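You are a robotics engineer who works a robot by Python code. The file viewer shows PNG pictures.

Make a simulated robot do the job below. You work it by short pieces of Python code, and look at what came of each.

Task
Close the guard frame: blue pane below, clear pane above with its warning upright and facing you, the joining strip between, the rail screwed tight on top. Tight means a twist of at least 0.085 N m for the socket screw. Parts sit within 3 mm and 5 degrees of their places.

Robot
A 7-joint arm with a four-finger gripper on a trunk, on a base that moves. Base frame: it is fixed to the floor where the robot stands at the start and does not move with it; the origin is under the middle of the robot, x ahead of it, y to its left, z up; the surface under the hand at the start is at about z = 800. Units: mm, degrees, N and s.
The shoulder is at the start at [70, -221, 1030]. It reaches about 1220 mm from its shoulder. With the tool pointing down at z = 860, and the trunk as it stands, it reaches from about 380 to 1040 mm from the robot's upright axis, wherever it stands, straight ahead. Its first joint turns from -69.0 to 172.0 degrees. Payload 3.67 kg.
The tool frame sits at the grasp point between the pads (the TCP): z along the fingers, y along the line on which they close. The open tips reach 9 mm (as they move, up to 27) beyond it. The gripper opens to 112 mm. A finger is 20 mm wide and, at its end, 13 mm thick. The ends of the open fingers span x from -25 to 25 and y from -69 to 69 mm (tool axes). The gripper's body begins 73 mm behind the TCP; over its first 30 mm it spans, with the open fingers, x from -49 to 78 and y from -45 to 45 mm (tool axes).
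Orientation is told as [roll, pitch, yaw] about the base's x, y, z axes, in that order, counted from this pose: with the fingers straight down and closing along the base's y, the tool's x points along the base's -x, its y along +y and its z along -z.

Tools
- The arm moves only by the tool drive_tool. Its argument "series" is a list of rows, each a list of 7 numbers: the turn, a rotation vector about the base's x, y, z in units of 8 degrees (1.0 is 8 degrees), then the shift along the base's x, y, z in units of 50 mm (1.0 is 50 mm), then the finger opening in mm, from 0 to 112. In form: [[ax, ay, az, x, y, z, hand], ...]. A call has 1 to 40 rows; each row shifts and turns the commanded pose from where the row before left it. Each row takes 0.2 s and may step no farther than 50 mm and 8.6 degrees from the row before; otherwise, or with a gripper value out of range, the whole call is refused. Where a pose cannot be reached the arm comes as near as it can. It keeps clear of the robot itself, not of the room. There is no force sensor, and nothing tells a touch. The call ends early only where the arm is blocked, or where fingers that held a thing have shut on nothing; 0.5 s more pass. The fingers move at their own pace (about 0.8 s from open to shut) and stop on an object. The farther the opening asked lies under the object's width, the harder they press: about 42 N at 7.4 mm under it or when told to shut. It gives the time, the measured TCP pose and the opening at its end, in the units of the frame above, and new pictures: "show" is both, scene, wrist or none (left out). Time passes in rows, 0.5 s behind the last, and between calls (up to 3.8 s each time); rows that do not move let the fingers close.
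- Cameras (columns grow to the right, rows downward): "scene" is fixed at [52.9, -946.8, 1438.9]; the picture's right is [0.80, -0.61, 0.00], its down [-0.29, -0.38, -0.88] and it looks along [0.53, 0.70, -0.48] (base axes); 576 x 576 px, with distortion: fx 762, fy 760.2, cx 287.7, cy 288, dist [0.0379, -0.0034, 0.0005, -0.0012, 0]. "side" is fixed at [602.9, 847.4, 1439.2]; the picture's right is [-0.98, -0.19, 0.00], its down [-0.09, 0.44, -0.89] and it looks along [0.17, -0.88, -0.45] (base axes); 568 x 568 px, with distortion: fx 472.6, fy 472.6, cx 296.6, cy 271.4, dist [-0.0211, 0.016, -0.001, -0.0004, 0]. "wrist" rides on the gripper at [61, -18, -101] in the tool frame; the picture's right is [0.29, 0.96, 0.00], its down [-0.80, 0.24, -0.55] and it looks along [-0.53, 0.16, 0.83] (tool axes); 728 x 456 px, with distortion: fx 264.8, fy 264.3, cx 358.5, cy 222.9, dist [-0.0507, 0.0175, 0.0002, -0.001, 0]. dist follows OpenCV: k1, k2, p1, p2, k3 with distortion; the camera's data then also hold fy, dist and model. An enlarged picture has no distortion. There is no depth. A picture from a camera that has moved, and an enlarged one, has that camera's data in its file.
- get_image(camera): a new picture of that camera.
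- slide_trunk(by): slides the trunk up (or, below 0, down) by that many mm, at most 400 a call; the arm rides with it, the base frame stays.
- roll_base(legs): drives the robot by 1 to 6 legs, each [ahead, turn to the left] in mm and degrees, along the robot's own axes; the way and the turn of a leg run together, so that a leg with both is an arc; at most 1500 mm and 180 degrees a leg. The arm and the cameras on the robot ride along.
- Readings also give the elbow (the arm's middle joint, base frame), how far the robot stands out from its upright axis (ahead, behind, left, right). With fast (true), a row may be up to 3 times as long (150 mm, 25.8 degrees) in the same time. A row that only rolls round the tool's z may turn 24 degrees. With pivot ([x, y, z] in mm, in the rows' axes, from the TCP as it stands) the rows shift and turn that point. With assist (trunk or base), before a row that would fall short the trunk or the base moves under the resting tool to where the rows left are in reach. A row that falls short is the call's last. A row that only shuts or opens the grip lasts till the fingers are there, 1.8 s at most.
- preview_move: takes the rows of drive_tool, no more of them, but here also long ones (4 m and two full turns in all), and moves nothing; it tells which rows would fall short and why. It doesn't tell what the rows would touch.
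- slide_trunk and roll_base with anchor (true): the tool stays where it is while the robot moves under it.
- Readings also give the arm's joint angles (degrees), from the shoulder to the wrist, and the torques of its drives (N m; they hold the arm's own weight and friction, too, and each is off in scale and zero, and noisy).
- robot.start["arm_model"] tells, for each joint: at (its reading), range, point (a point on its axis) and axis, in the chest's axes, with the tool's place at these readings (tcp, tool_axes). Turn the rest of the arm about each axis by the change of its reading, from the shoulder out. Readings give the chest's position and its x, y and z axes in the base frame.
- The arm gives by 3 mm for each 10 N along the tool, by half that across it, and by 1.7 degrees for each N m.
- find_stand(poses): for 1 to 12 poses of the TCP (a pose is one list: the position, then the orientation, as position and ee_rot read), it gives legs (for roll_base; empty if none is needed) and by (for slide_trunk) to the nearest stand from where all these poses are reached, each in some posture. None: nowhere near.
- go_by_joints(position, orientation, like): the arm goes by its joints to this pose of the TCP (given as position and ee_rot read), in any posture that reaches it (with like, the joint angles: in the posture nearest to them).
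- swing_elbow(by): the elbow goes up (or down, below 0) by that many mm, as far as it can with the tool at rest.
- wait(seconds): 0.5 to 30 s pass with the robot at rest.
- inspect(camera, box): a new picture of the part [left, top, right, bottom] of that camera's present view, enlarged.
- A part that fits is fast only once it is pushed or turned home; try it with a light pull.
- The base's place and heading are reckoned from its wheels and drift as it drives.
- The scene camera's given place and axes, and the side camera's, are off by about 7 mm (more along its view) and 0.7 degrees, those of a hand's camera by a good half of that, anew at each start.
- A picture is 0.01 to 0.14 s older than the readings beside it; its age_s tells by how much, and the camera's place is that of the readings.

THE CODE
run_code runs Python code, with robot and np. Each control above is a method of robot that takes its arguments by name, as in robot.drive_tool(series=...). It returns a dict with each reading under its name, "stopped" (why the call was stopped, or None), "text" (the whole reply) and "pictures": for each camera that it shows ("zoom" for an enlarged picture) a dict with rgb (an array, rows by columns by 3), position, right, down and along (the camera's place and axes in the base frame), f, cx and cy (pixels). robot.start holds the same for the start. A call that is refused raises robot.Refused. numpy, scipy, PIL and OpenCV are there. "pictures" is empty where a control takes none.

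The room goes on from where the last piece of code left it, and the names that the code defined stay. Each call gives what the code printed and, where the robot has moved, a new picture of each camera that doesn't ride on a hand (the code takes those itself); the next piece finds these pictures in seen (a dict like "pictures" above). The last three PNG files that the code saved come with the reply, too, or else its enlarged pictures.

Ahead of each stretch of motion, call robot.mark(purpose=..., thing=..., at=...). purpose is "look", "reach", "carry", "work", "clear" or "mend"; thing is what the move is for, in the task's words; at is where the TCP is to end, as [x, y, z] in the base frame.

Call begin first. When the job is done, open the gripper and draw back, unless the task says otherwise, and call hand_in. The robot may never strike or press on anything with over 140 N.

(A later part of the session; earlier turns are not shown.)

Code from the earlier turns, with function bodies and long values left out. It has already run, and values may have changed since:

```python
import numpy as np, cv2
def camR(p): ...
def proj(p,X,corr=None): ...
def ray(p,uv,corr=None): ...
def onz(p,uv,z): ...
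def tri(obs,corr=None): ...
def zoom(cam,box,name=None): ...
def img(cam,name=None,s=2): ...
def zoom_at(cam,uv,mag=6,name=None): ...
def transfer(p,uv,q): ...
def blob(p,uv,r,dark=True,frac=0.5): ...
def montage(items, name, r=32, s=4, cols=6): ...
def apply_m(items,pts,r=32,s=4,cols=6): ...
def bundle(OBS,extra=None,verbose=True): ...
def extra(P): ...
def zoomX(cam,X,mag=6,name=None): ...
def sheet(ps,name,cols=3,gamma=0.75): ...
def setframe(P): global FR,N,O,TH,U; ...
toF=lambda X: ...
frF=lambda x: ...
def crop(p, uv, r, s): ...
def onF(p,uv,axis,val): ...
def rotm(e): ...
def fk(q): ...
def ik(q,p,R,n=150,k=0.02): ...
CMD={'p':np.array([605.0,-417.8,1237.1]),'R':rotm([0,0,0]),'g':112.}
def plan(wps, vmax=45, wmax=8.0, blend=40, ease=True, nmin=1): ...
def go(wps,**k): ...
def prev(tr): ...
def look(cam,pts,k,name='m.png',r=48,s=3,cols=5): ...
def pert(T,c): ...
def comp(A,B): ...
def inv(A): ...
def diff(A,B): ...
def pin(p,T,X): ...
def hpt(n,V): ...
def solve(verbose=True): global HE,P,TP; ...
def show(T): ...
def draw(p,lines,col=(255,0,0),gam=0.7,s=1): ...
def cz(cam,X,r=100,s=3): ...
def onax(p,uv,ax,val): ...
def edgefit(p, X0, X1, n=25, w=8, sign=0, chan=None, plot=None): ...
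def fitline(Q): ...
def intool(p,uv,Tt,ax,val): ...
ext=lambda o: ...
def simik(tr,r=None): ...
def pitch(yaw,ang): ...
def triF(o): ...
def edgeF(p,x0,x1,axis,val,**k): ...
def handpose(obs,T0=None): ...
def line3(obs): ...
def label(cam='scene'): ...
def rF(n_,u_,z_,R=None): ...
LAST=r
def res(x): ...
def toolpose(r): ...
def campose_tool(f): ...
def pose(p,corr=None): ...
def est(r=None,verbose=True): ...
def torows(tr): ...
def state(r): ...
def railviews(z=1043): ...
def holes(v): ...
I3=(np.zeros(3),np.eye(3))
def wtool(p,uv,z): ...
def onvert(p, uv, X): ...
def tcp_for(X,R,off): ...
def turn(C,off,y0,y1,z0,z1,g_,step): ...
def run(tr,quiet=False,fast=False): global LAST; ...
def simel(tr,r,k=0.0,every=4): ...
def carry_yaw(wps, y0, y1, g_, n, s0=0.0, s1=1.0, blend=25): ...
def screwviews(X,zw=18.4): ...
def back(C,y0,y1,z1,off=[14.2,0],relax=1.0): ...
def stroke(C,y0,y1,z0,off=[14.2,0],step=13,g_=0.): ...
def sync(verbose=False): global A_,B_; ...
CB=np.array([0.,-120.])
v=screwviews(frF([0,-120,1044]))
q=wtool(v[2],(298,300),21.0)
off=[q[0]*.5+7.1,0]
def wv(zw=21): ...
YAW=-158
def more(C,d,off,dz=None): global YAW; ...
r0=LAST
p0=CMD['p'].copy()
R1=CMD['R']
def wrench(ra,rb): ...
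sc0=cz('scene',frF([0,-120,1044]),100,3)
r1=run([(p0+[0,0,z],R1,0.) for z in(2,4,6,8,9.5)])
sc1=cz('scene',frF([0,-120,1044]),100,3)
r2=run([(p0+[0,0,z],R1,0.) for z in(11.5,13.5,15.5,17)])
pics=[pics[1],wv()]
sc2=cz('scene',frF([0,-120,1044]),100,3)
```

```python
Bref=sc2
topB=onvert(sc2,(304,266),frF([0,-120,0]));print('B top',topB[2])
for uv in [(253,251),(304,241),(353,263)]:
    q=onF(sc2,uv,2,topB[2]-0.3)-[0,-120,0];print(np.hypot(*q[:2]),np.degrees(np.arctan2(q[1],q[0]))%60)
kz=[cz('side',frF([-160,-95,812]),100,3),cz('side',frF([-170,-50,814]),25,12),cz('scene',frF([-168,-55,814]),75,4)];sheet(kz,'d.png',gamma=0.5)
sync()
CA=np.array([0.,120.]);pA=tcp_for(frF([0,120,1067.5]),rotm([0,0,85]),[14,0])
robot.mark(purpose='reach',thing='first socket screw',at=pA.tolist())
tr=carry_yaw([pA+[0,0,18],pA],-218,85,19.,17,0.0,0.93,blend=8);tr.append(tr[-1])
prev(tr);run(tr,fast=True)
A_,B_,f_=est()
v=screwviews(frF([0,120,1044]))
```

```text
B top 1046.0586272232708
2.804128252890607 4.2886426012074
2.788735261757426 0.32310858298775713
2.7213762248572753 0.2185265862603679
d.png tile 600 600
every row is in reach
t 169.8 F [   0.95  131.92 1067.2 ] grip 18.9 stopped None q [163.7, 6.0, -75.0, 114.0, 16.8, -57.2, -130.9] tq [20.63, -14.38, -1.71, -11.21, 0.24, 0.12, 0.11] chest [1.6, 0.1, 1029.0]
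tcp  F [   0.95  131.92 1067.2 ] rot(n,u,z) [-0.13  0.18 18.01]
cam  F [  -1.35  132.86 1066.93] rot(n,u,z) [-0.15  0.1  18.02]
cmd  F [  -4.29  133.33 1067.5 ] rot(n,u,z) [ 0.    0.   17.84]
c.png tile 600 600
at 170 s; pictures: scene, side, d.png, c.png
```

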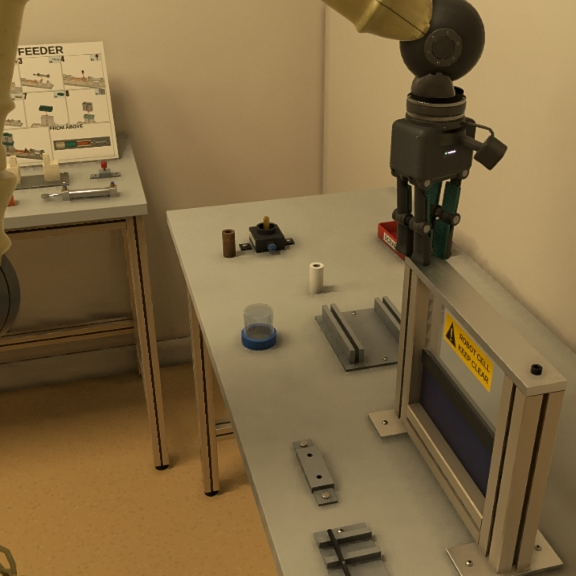

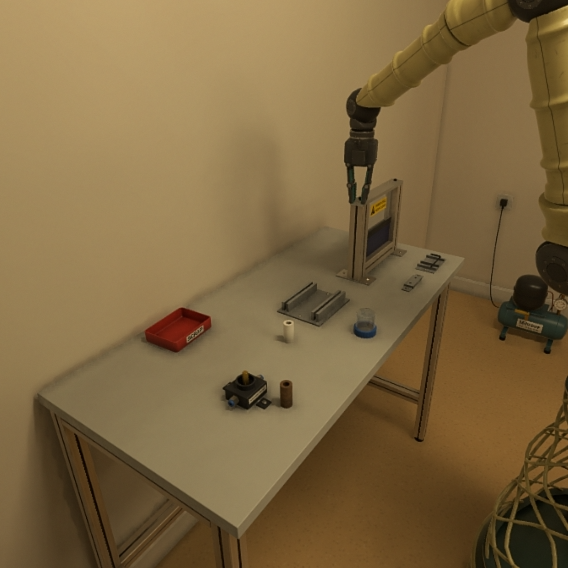

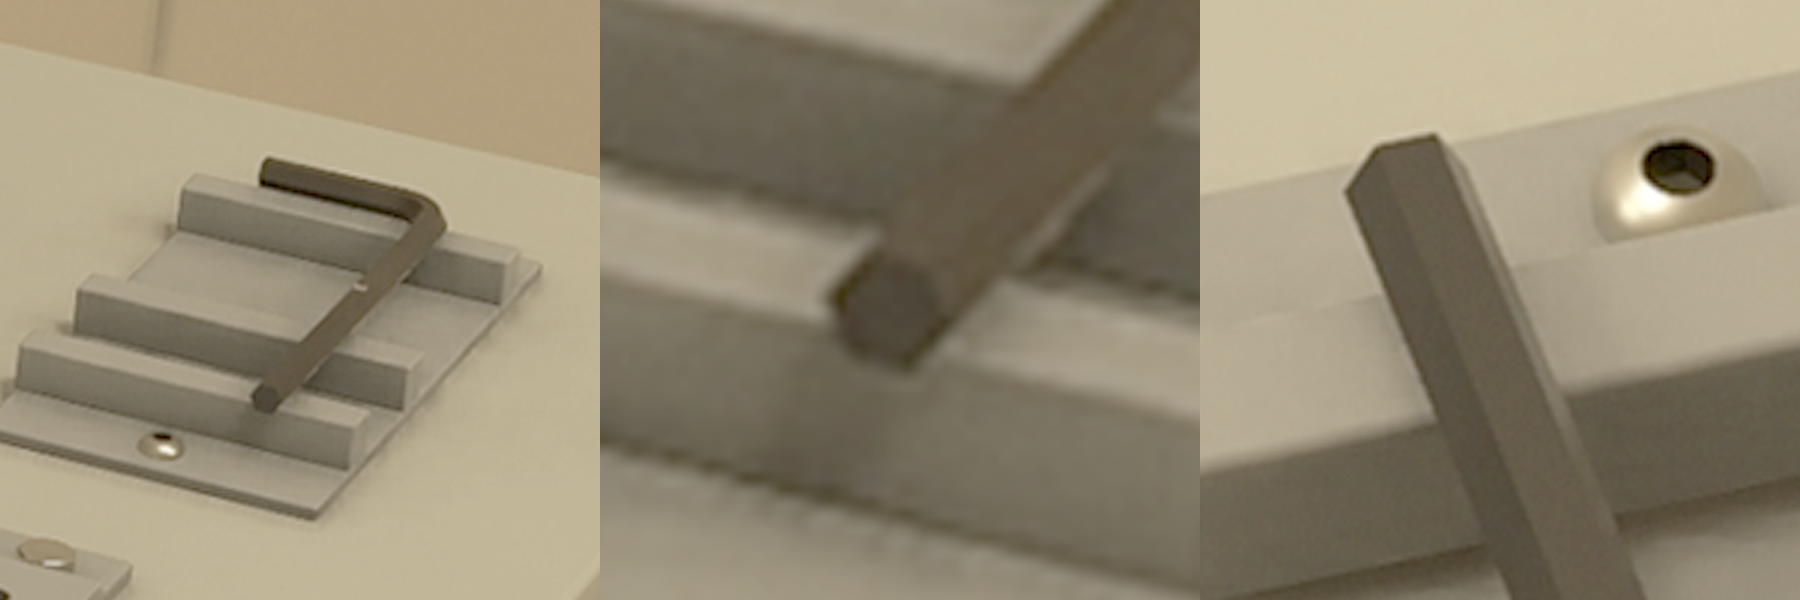

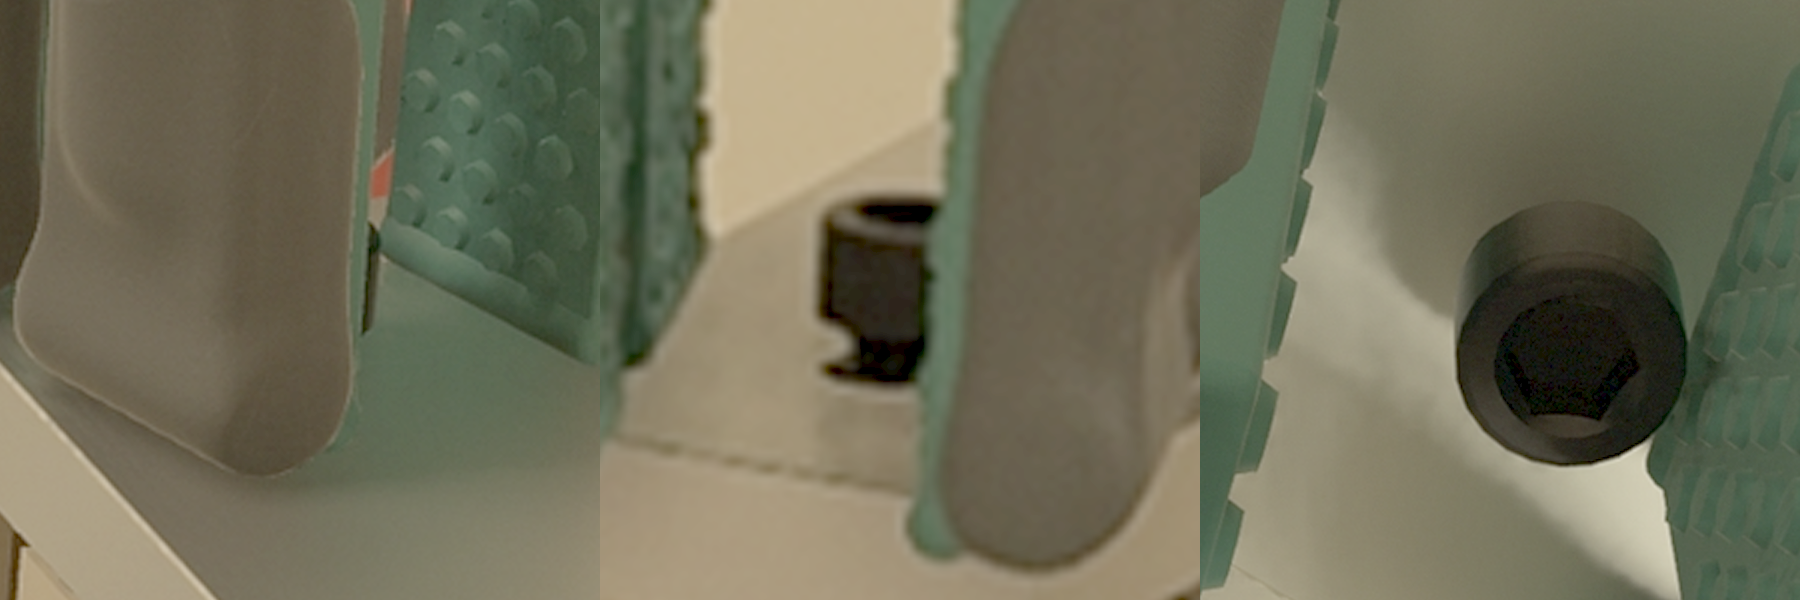

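```python
def find_head(zw):
    f=img('wrist');f['T']=I3;z=zoom_at('wrist',proj(f,np.array([14,0,zw])));z['T']=I3
    g_=cv2.GaussianBlur(np.sqrt(z['rgb'][...,1].astype(np.float32)+2),(0,0),1.2)
    from scipy.ndimage import map_coordinates
    th=np.radians(np.arange(95,266,6));best=None
    cs=np.array([(x,y) for x in np.arange(9,19,.1) for y in np.arange(-4,4.5,.1)])
    def ring(r):
        X=np.stack([cs[:,:1]+r*np.cos(th),cs[:,1:]+r*np.sin(th),np.full((len(cs),len(th)),zw+0.5)],-1);uv=proj(z,X)
        return map_coordinates(g_,[uv[...,1],uv[...,0]],order=1)
    s=np.minimum(ring(5.2)-ring(4.8),2.5).mean(1);k=np.argmax(s);return cs[k],s[k]
def recentre(C,ztop,gain=0.8):
    A,B,_=est(verbose=False);za=(A[0][2]+B[0][2])/2
    q,s=find_head(za-ztop);act=np.r_[tcp_for(frF([C[0],C[1],0]),CMD['R'],q)[:2],za]
    print('head in tool',q,round(float(s),2),'z',round(za,1),'dev',toF(act)-toF(CMD['p']));assert s>0.8
    CMD['p']=CMD['p']+gain*(act-CMD['p'])
print(wtool(v[2],(371,361),17.8))
def stroke(C,y0,y1,z0,off=[14.2,0],step=13,g_=0.):
    R=rotm([0,0,y0]);p=tcp_for(frF([C[0],C[1],z0]),R,off)
    tr=([(p,R,14.)] if np.linalg.norm(p-CMD['p'])>0.01 else [])+[(p,R,g_)]
    tr+=turn(C,off,y0,y1,z0,z0-abs(y1-y0)/360,g_,step)
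    r=run(tr,fast=True);assert not r['stopped'] and 8<r['grip_width']<10.8
    return r
pics=[]
ztop=1049.28
for i in range(2):
    recentre(CA,ztop)
    stroke(CA,85,-230,1067.2);ztop-=315/360;pics.append(screwviews(frF([0,120,1044]))[2])
    back(CA,-230,85,1067.2,relax=0);v=screwviews(frF([0,120,1044]));pics+=v[1:]
A_,B_,f_=est()
sheet(pics,'c.png',gamma=0.5)
```

```text
[12.47  3.55 17.8 ]
head in tool [12.4  3.5] 2.46 z 1067.1 dev [ 3.82 -0.45 -0.43]
t 176.4 F [ -12.24  124.83 1066.3 ] grip 9.6 stopped None q [110.2, 8.9, -111.2, 115.5, 64.2, -96.7, 138.5] tq [44.45, -5.69, -12.75, -5.15, -0.26, -0.38, -0.01] chest [1.0, -0.9, 1030.6]
c.png tile 600 600
t 181.1 F [  -4.99  134.23 1069.9 ] grip 18.5 stopped None q [169.7, 7.3, -71.2, 114.4, 8.6, -55.9, -123.1] tq [16.13, -15.02, -0.35, -12.12, -0.09, 0.02, 0.03] chest [0.8, -0.6, 1030.8]
c.png tile 600 600
head in tool [14.5 -0.1] 2.5 z 1069.0 dev [-0.19  0.25  1.83]
t 187.3 F [ -12.41  126.28 1066.3 ] grip 9.4 stopped None q [109.3, 9.1, -111.6, 115.4, 64.4, -97.4, 138.6] tq [42.81, -4.63, -11.01, -5.84, 0.43, 0.34, 0.0] chest [0.7, -0.4, 1030.3]
c.png tile 600 600
t 191.5 F [  -4.38  132.75 1067.9 ] grip 18.5 stopped None q [169.6, 7.2, -71.3, 114.6, 8.8, -55.6, -123.1] tq [16.83, -14.59, -0.81, -12.14, 0.16, -0.03, 0.18] chest [0.8, -0.5, 1030.7]
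c.png tile 600 600
tcp  F [  -4.38  132.75 1067.9 ] rot(n,u,z) [-0.33  0.15 17.91]
cam  F [  -5.17  132.36 1068.65] rot(n,u,z) [-0.35 -0.07 17.95]
cmd  F [  -4.35  133.52 1067.2 ] rot(n,u,z) [ 0.    0.   17.84]
c.png tile 600 600
at 192 s; pictures: scene, side, c.png
```

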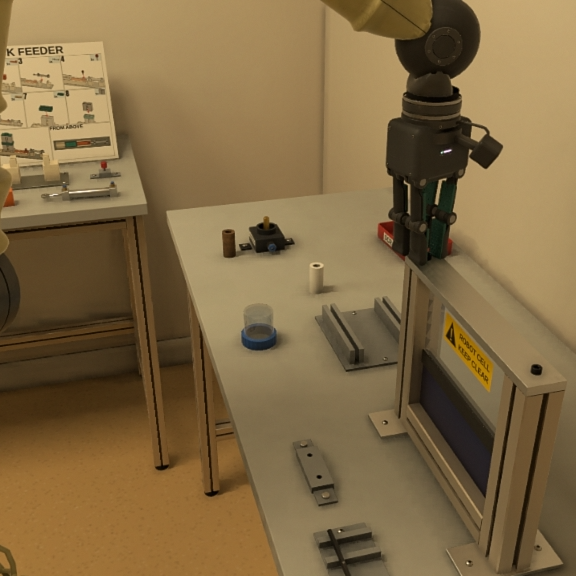

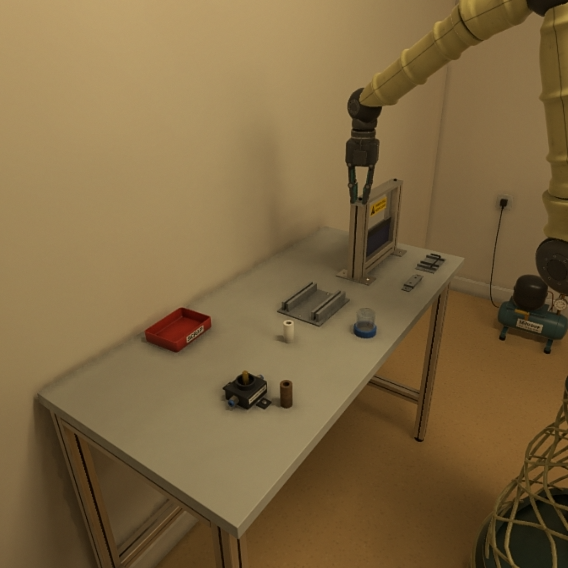

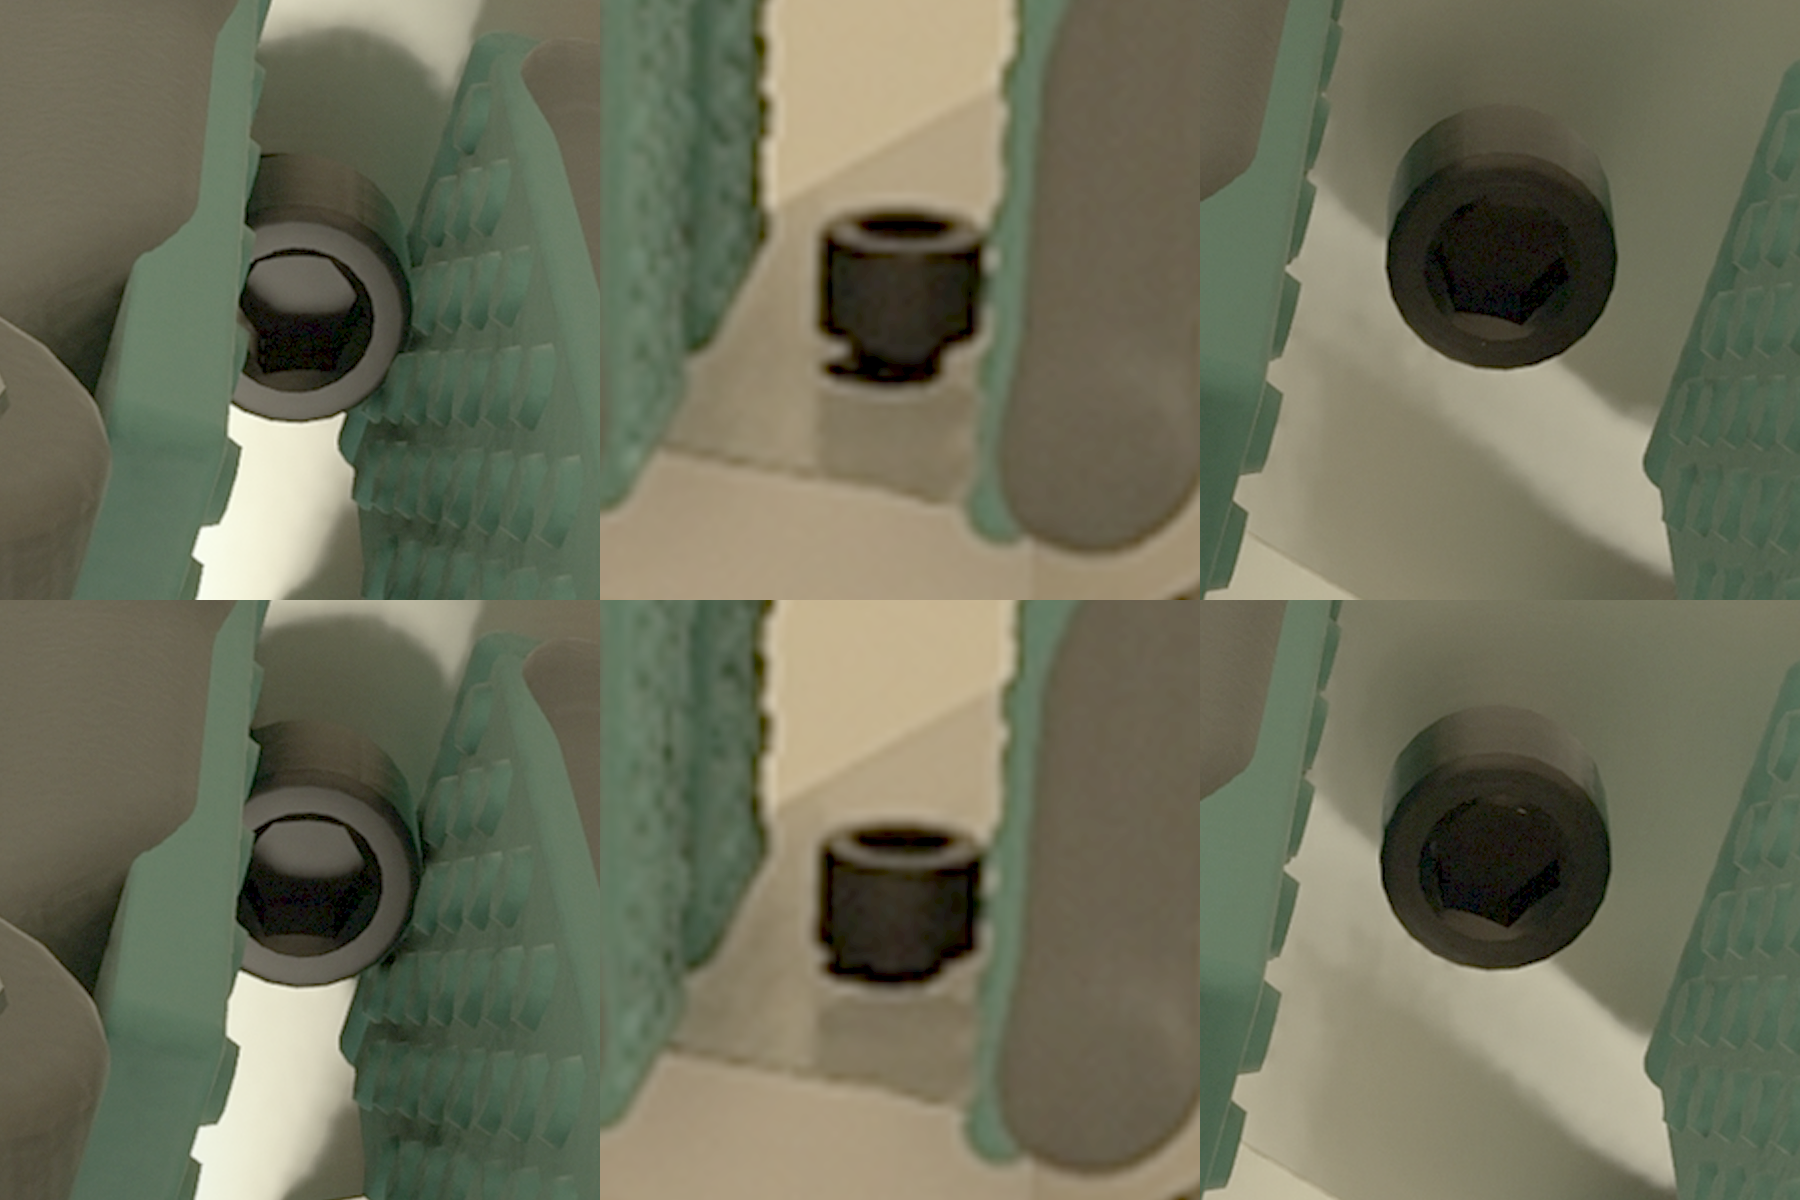

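```python
print('A top',onF(v[1],(304,240),1,120))
recentre(CA,ztop)
stroke(CA,85,-230,1067.2);ztop-=315/360
back(CA,-230,60,1067.2,relax=0)
recentre(CA,ztop);pics=[wv()];v=screwviews(frF([0,120,1044]))
stroke(CA,60,-130,1067.2);pics.append(wv());YAW=-130
more(CA,40,[14.2,0]);pics.append(wv())
A_,B_,f_=est()
sheet(pics+[v[0]],'c.png',cols=2,gamma=0.45)
```

```text
A top [  -0.03  120.   1047.59]
head in tool [14.3 -0.3] 2.5 z 1068.3 dev [-0.32  0.    1.08]
t 197.9 F [ -13.01  126.68 1067.1 ] grip 10.0 stopped None q [109.3, 9.0, -111.6, 115.5, 64.5, -97.2, 138.5] tq [43.72, -5.04, -10.6, -6.55, 0.51, 0.25, -0.01] chest [0.7, -0.5, 1030.7]
t 202.4 F [   2.71  133.41 1068.2 ] grip 18.8 stopped None q [162.9, 5.9, -75.2, 113.6, 17.5, -57.4, -106.0] tq [20.46, -14.15, -2.22, -12.17, 0.06, 0.11, 0.2] chest [0.8, -0.5, 1030.3]
head in tool [14.7  1.1] 2.5 z 1069.0 dev [1.15 0.36 1.76]
c.png tile 600 600
t 206.8 F [  -4.12  106.01 1066.6 ] grip 8.9 stopped None q [118.3, 8.7, -106.9, 114.2, 60.1, -88.8, 41.3] tq [39.99, -5.68, -9.72, -6.09, 0.13, 0.6, 0.06] chest [1.0, -0.3, 1031.3]
t 208.5 F [ -11.13  112.74 1066.7 ] grip 8.9 stopped None q [111.6, 9.9, -111.1, 115.1, 63.7, -95.6, 77.9] tq [41.14, -5.25, -8.91, -6.05, 0.14, 0.25, 0.23] chest [0.1, -0.5, 1029.5]
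tcp  F [ -11.13  112.74 1066.7 ] rot(n,u,z) [ -0.01  -0.27 122.91]
cam  F [ -12.77  112.92 1067.06] rot(n,u,z) [  0.07  -0.32 122.99]
cmd  F [ -11.93  112.3  1066.56] rot(n,u,z) [  0.     0.   122.84]
c.png tile 600 600
at 209 s; pictures: scene, side, c.png
```

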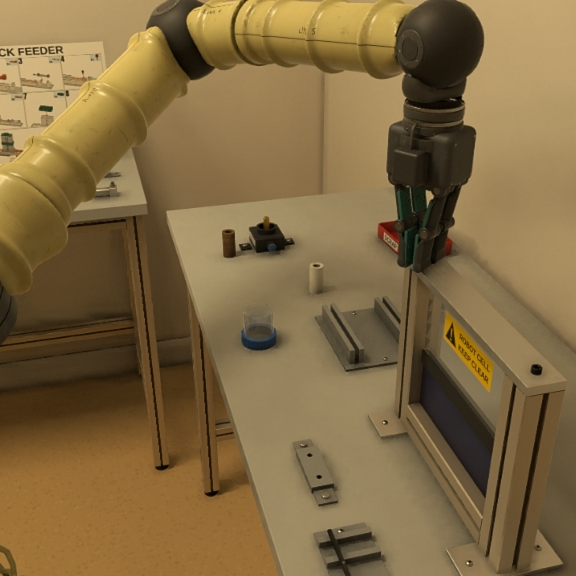

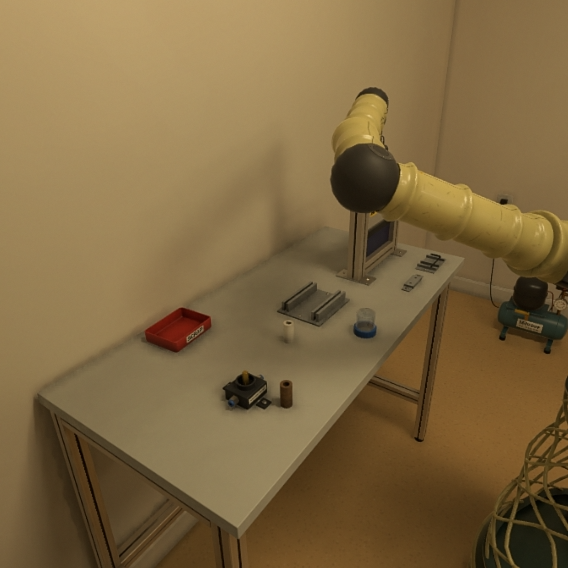

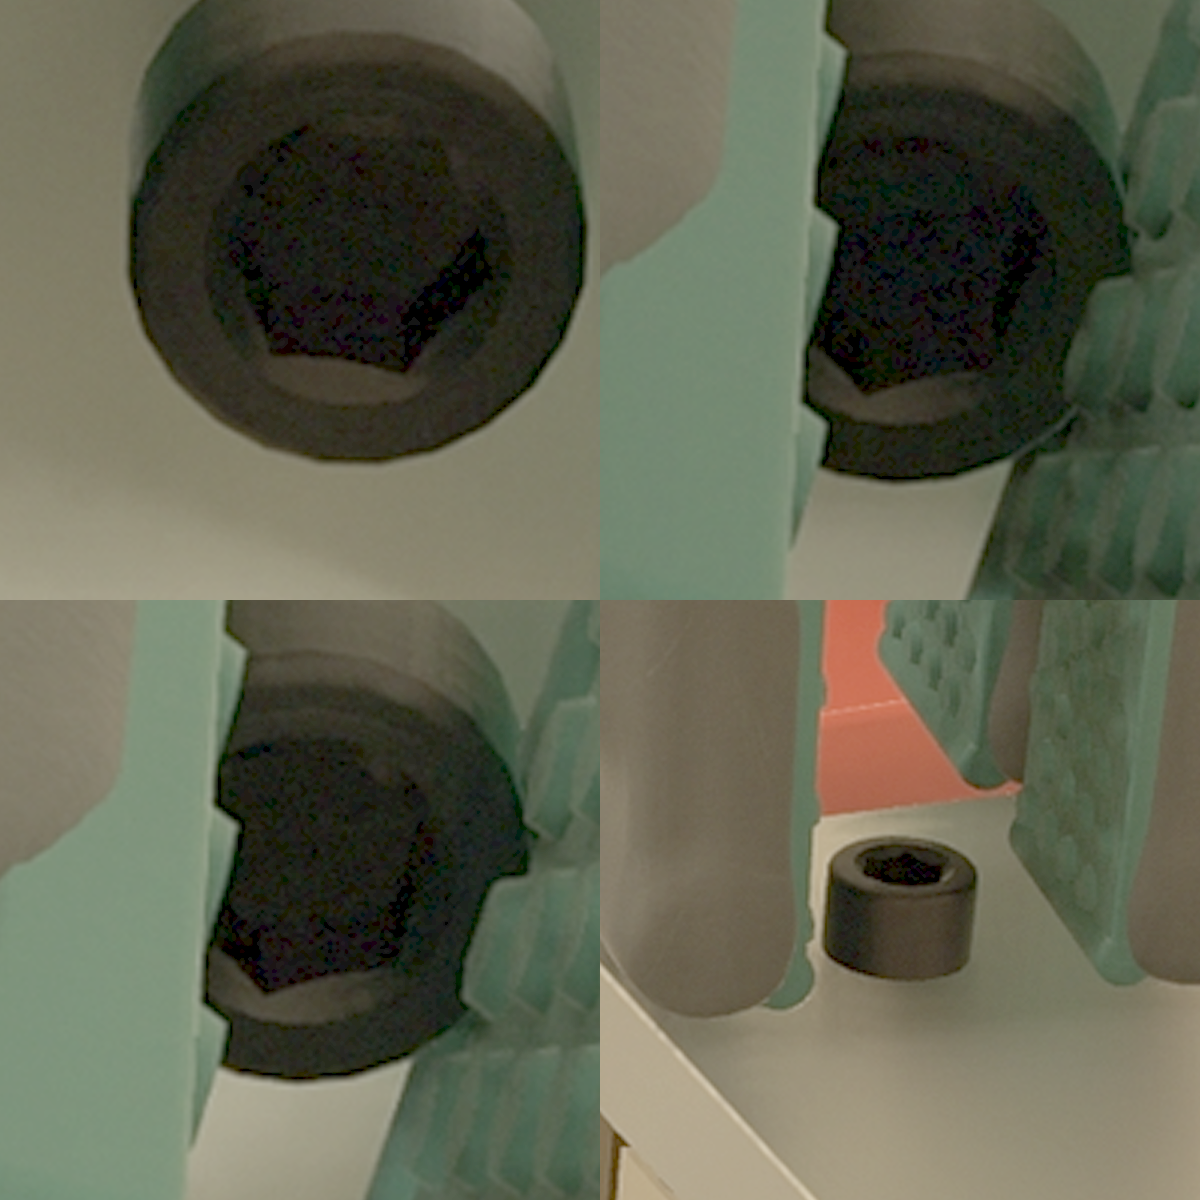

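```python
print(onvert(v[0],(303,262),frF([0,120,0])))
pics=[pics[-1]]
more(CA,30,[14.2,0],dz=0);pics.append(wv())
A_,B_,f_=est()
sheet(pics,'c.png',cols=2,gamma=0.45)
```

```text
[ 665.79 -413.78 1046.78]
t 210.0 F [ -13.67  118.61 1068.2 ] grip 8.9 stopped None q [109.7, 9.6, -111.8, 115.6, 64.6, -97.0, 107.1] tq [41.26, -4.43, -10.17, -3.21, 0.16, -0.03, 0.07] chest [0.1, -1.2, 1029.8]
tcp  F [ -13.67  118.61 1068.2 ] rot(n,u,z) [-0.15 -0.16 93.31]
cam  F [ -15.08  120.52 1067.79] rot(n,u,z) [-0.14 -0.2  93.43]
cmd  F [ -14.18  119.3  1066.56] rot(n,u,z) [ 0.    0.   92.84]
c.png tile 600 600
at 210 s; pictures: scene, side, c.png
```

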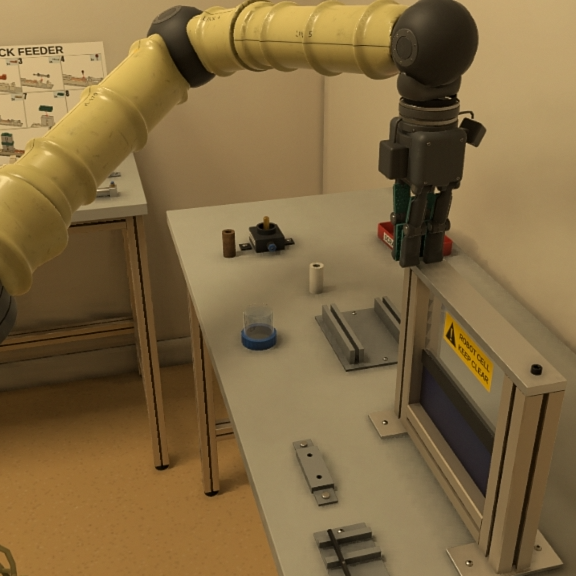

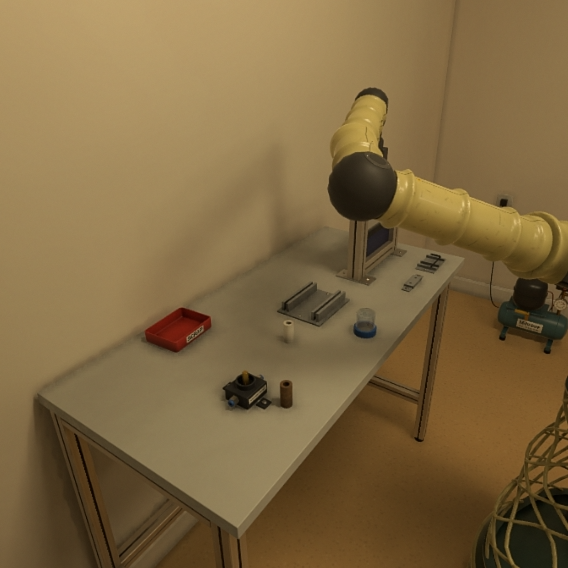

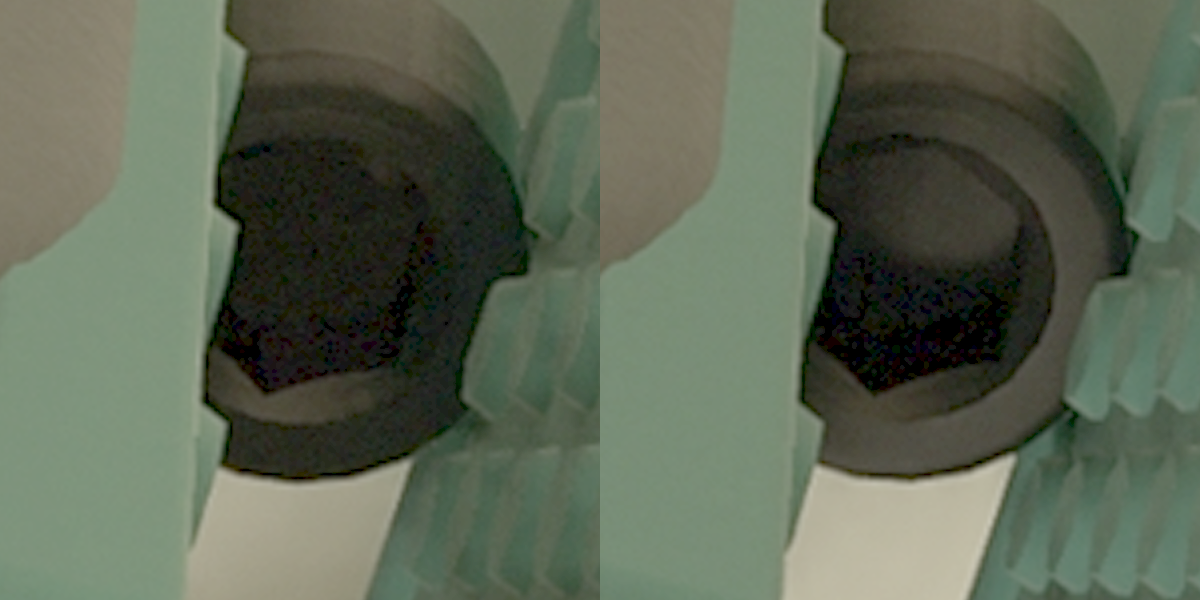

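```python
pics=[pics[-1]]
more(CA,30,[14.2,0],dz=0);pics.append(wv())
A_,B_,f_=est()
sheet(pics,'c.png',cols=2,gamma=0.45)
```

```text
t 211.5 F [ -12.56  126.65 1068.4 ] grip 9.9 stopped None q [110.6, 8.6, -111.0, 115.5, 64.0, -96.0, 139.0] tq [42.09, -2.77, -9.73, -3.83, -0.17, 0.55, 0.13] chest [-0.3, 0.4, 1030.3]
tcp  F [ -12.56  126.65 1068.4 ] rot(n,u,z) [-0.27 -0.16 62.71]
cam  F [ -13.22  127.15 1068.59] rot(n,u,z) [-0.2  -0.13 62.82]
cmd  F [ -12.63  126.48 1066.56] rot(n,u,z) [ 0.    0.   62.84]
c.png tile 600 600
at 211 s; pictures: scene, side, c.png
```

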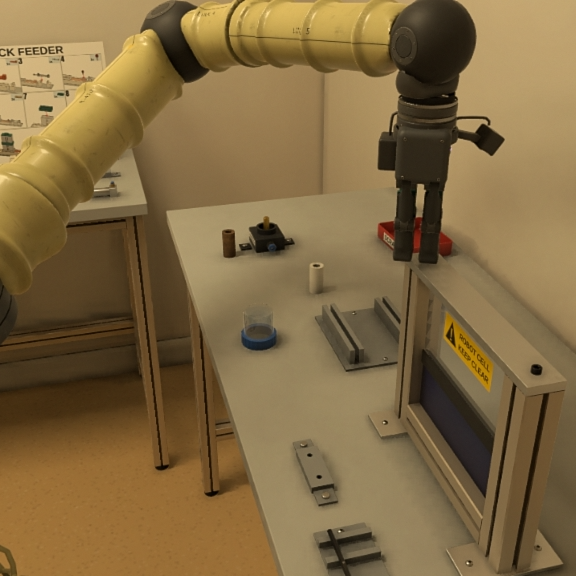

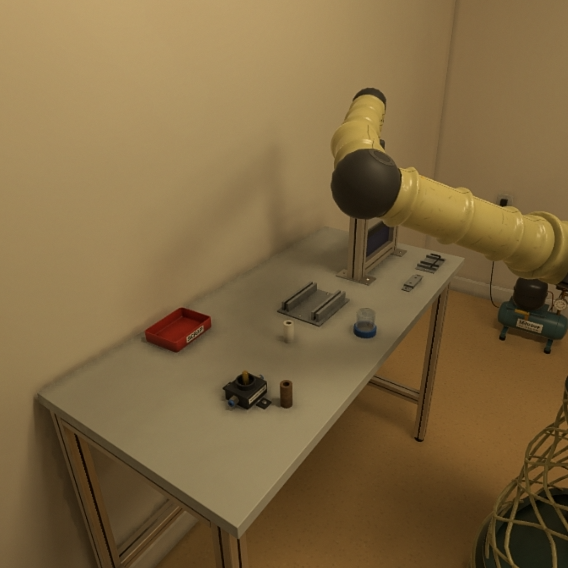

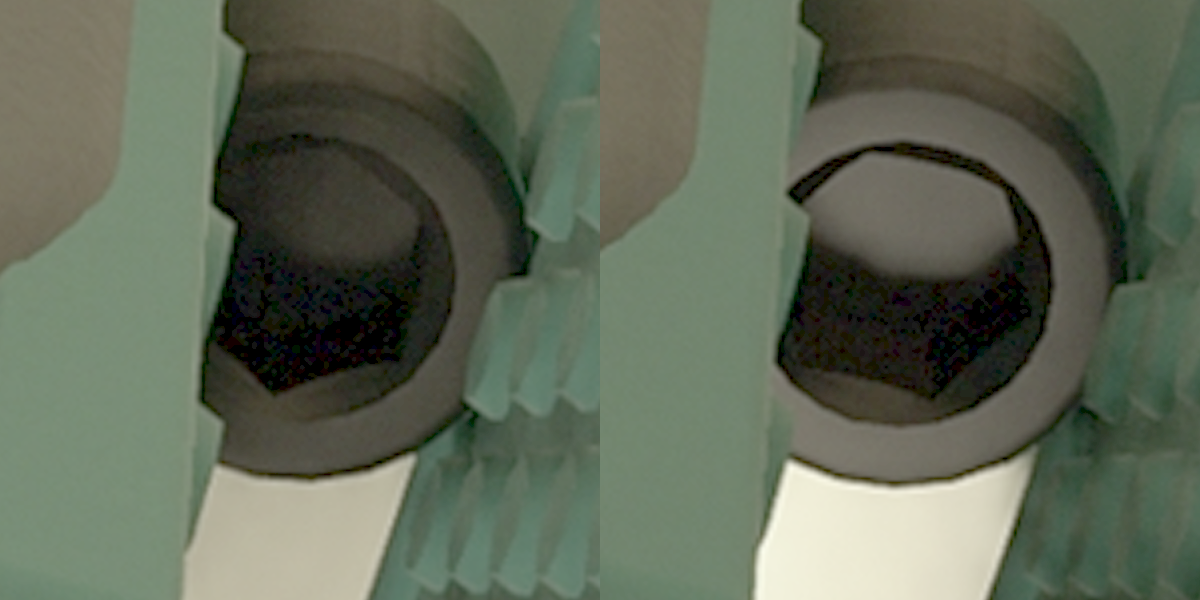

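```python
for Fq in (21,42): print('squeeze',Fq,'N: ride-over twist',round(Fq*0.005+14*0.00435,3),'N m')
end=frF([-110,130,1200])
robot.mark(purpose='clear',thing='first socket screw',at=end.tolist())
c0=dict(CMD);tr=[(CMD['p']+[0,0,1.5],CMD['R'],0.),(CMD['p']+[0,0,1.5],CMD['R'],24.)];CMD.update(p=tr[-1][0],g=24.)
tr+=plan([(CMD['p']+[0,0,50],None,40),(end,None,80)],vmax=40,blend=20);CMD.update(c0)
prev(tr);run(tr)
va=[cz('scene',frF([0,120,1044]),75,4),cz('scene',frF([0,-120,1044]),100,3)];sheet(va,'d.png',gamma=0.5)
vr=railviews(1040)
fin=[zoom('scene',[330,235,576,576]),zoom('side',[320,165,450,295])];sheet(fin,'e.png',gamma=0.8)
```

```text
squeeze 21 N: ride-over twist 0.166 N m
squeeze 42 N: ride-over twist 0.271 N m
every row is in reach
t 213.9 F [-111.66  130.17 1199.7 ] grip 79.9 stopped None q [122.9, -0.1, -121.0, 116.5, 46.7, -98.5, 139.4] tq [36.92, -4.62, -8.29, -9.26, -0.08, 0.02, 0.09] chest [-0.1, 0.2, 1029.9]
d.png tile 600 600
c.png tile 600 600
e.png tile 600 600
at 214 s; pictures: scene, side, d.png, c.png, e.png
```

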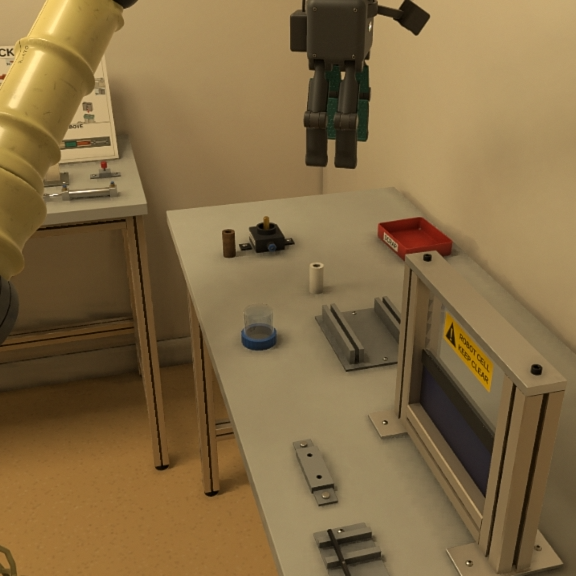

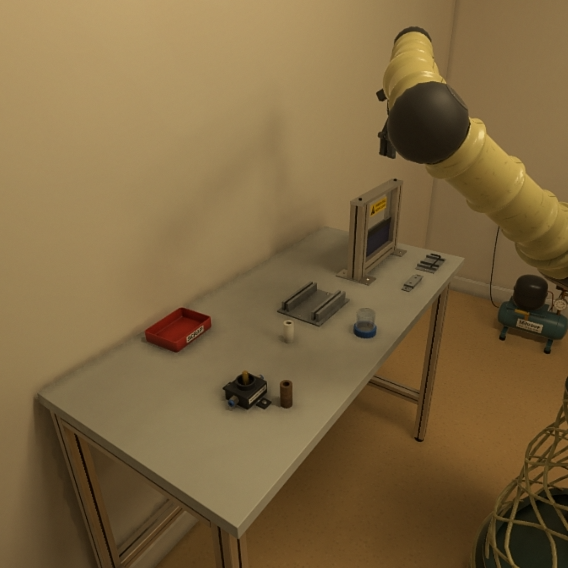

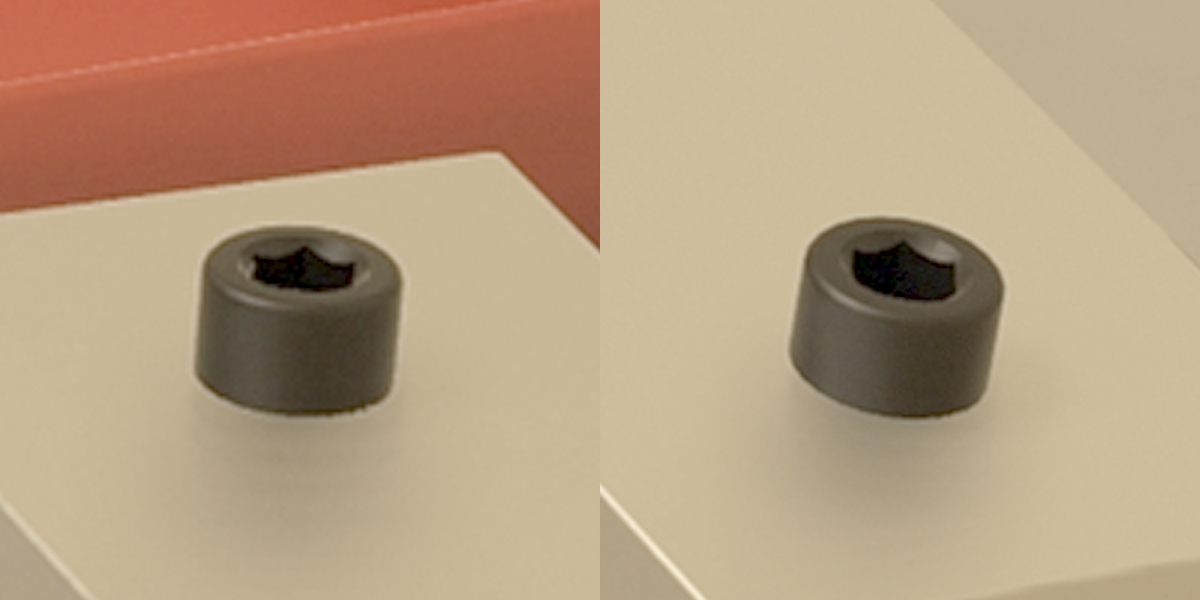

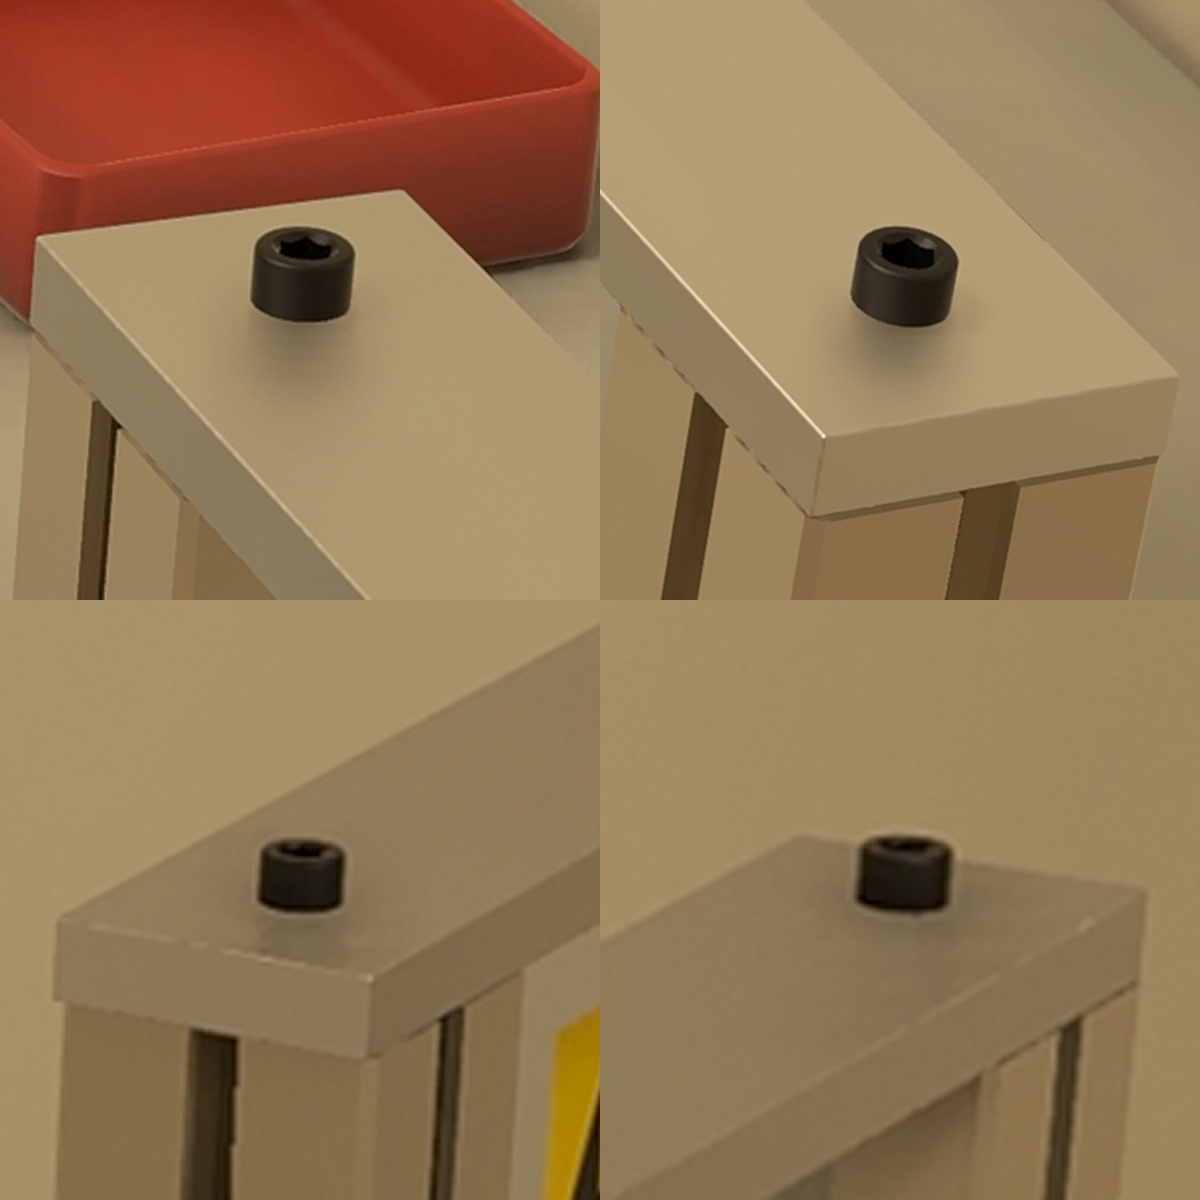

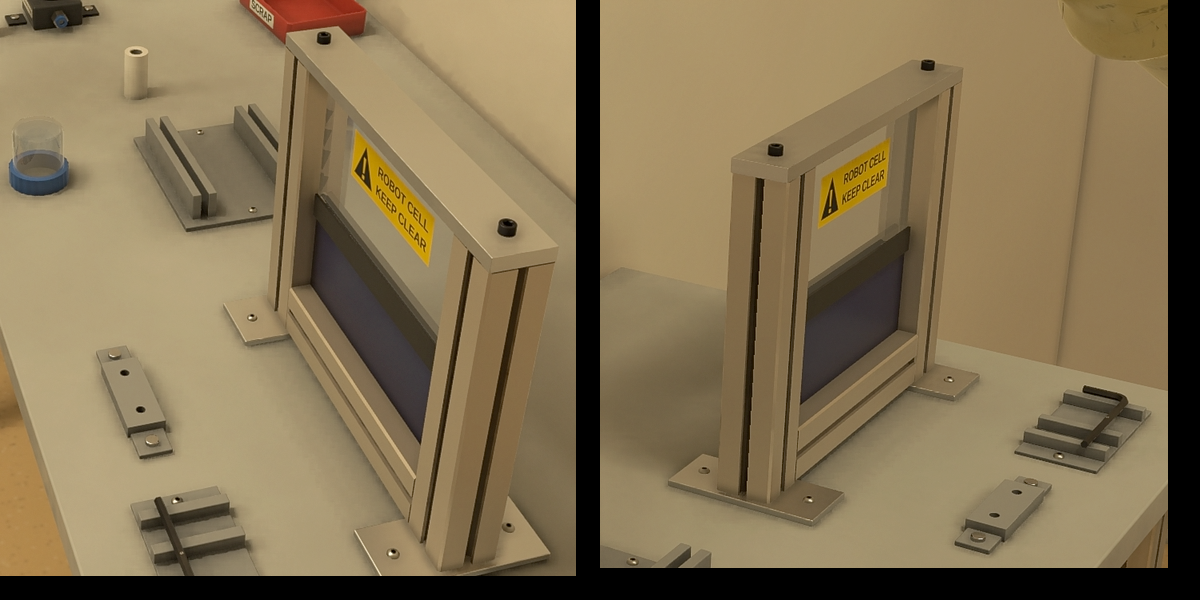

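```python
print('screw tops',triF([(va[0],(303,261)),(vr[2],(303,249))]),triF([(va[1],(304,266)),(vr[3],(307,244))]))
print('rail corners',triF([(vr[0],(36,237)),(vr[2],(373,378))]),triF([(vr[1],(226,438)),(vr[3],(545,290))]))
print('label',[triF([(fin[0],a_),(fin[1],b_)])[0] for a_,b_ in [((355,129),(222,178)),((435,217),(290,138)),((351,175),(218,228)),((429,266),(286,186))]])
print('strip',onF(fin[0],(316,194),1,99),onF(fin[1],(310,228),1,-99))
```

```text
screw tops (array([  -0.01,  120.07, 1046.08]), array([0.03, 0.03])) (array([  -0.16, -120.  , 1046.06]), array([0.06, 0.06]))
rail corners (array([ -19.49,  140.48, 1039.81]), array([0.06, 0.06])) (array([ -19.48, -138.93, 1039.75]), array([0.1, 0.1]))
label [array([  -3.6 ,   54.51, 1006.79]), array([  -3.26,  -53.99, 1006.63]), array([ -3.13,  53.71, 971.22]), array([ -2.96, -54.72, 971.14])]
strip [ -5.51  99.   927.41] [ -6.49 -99.   926.65]
at 214 s; pictures: none, as the robot has not moved
```

Request:
hand_in()

```text
Handed in.
```

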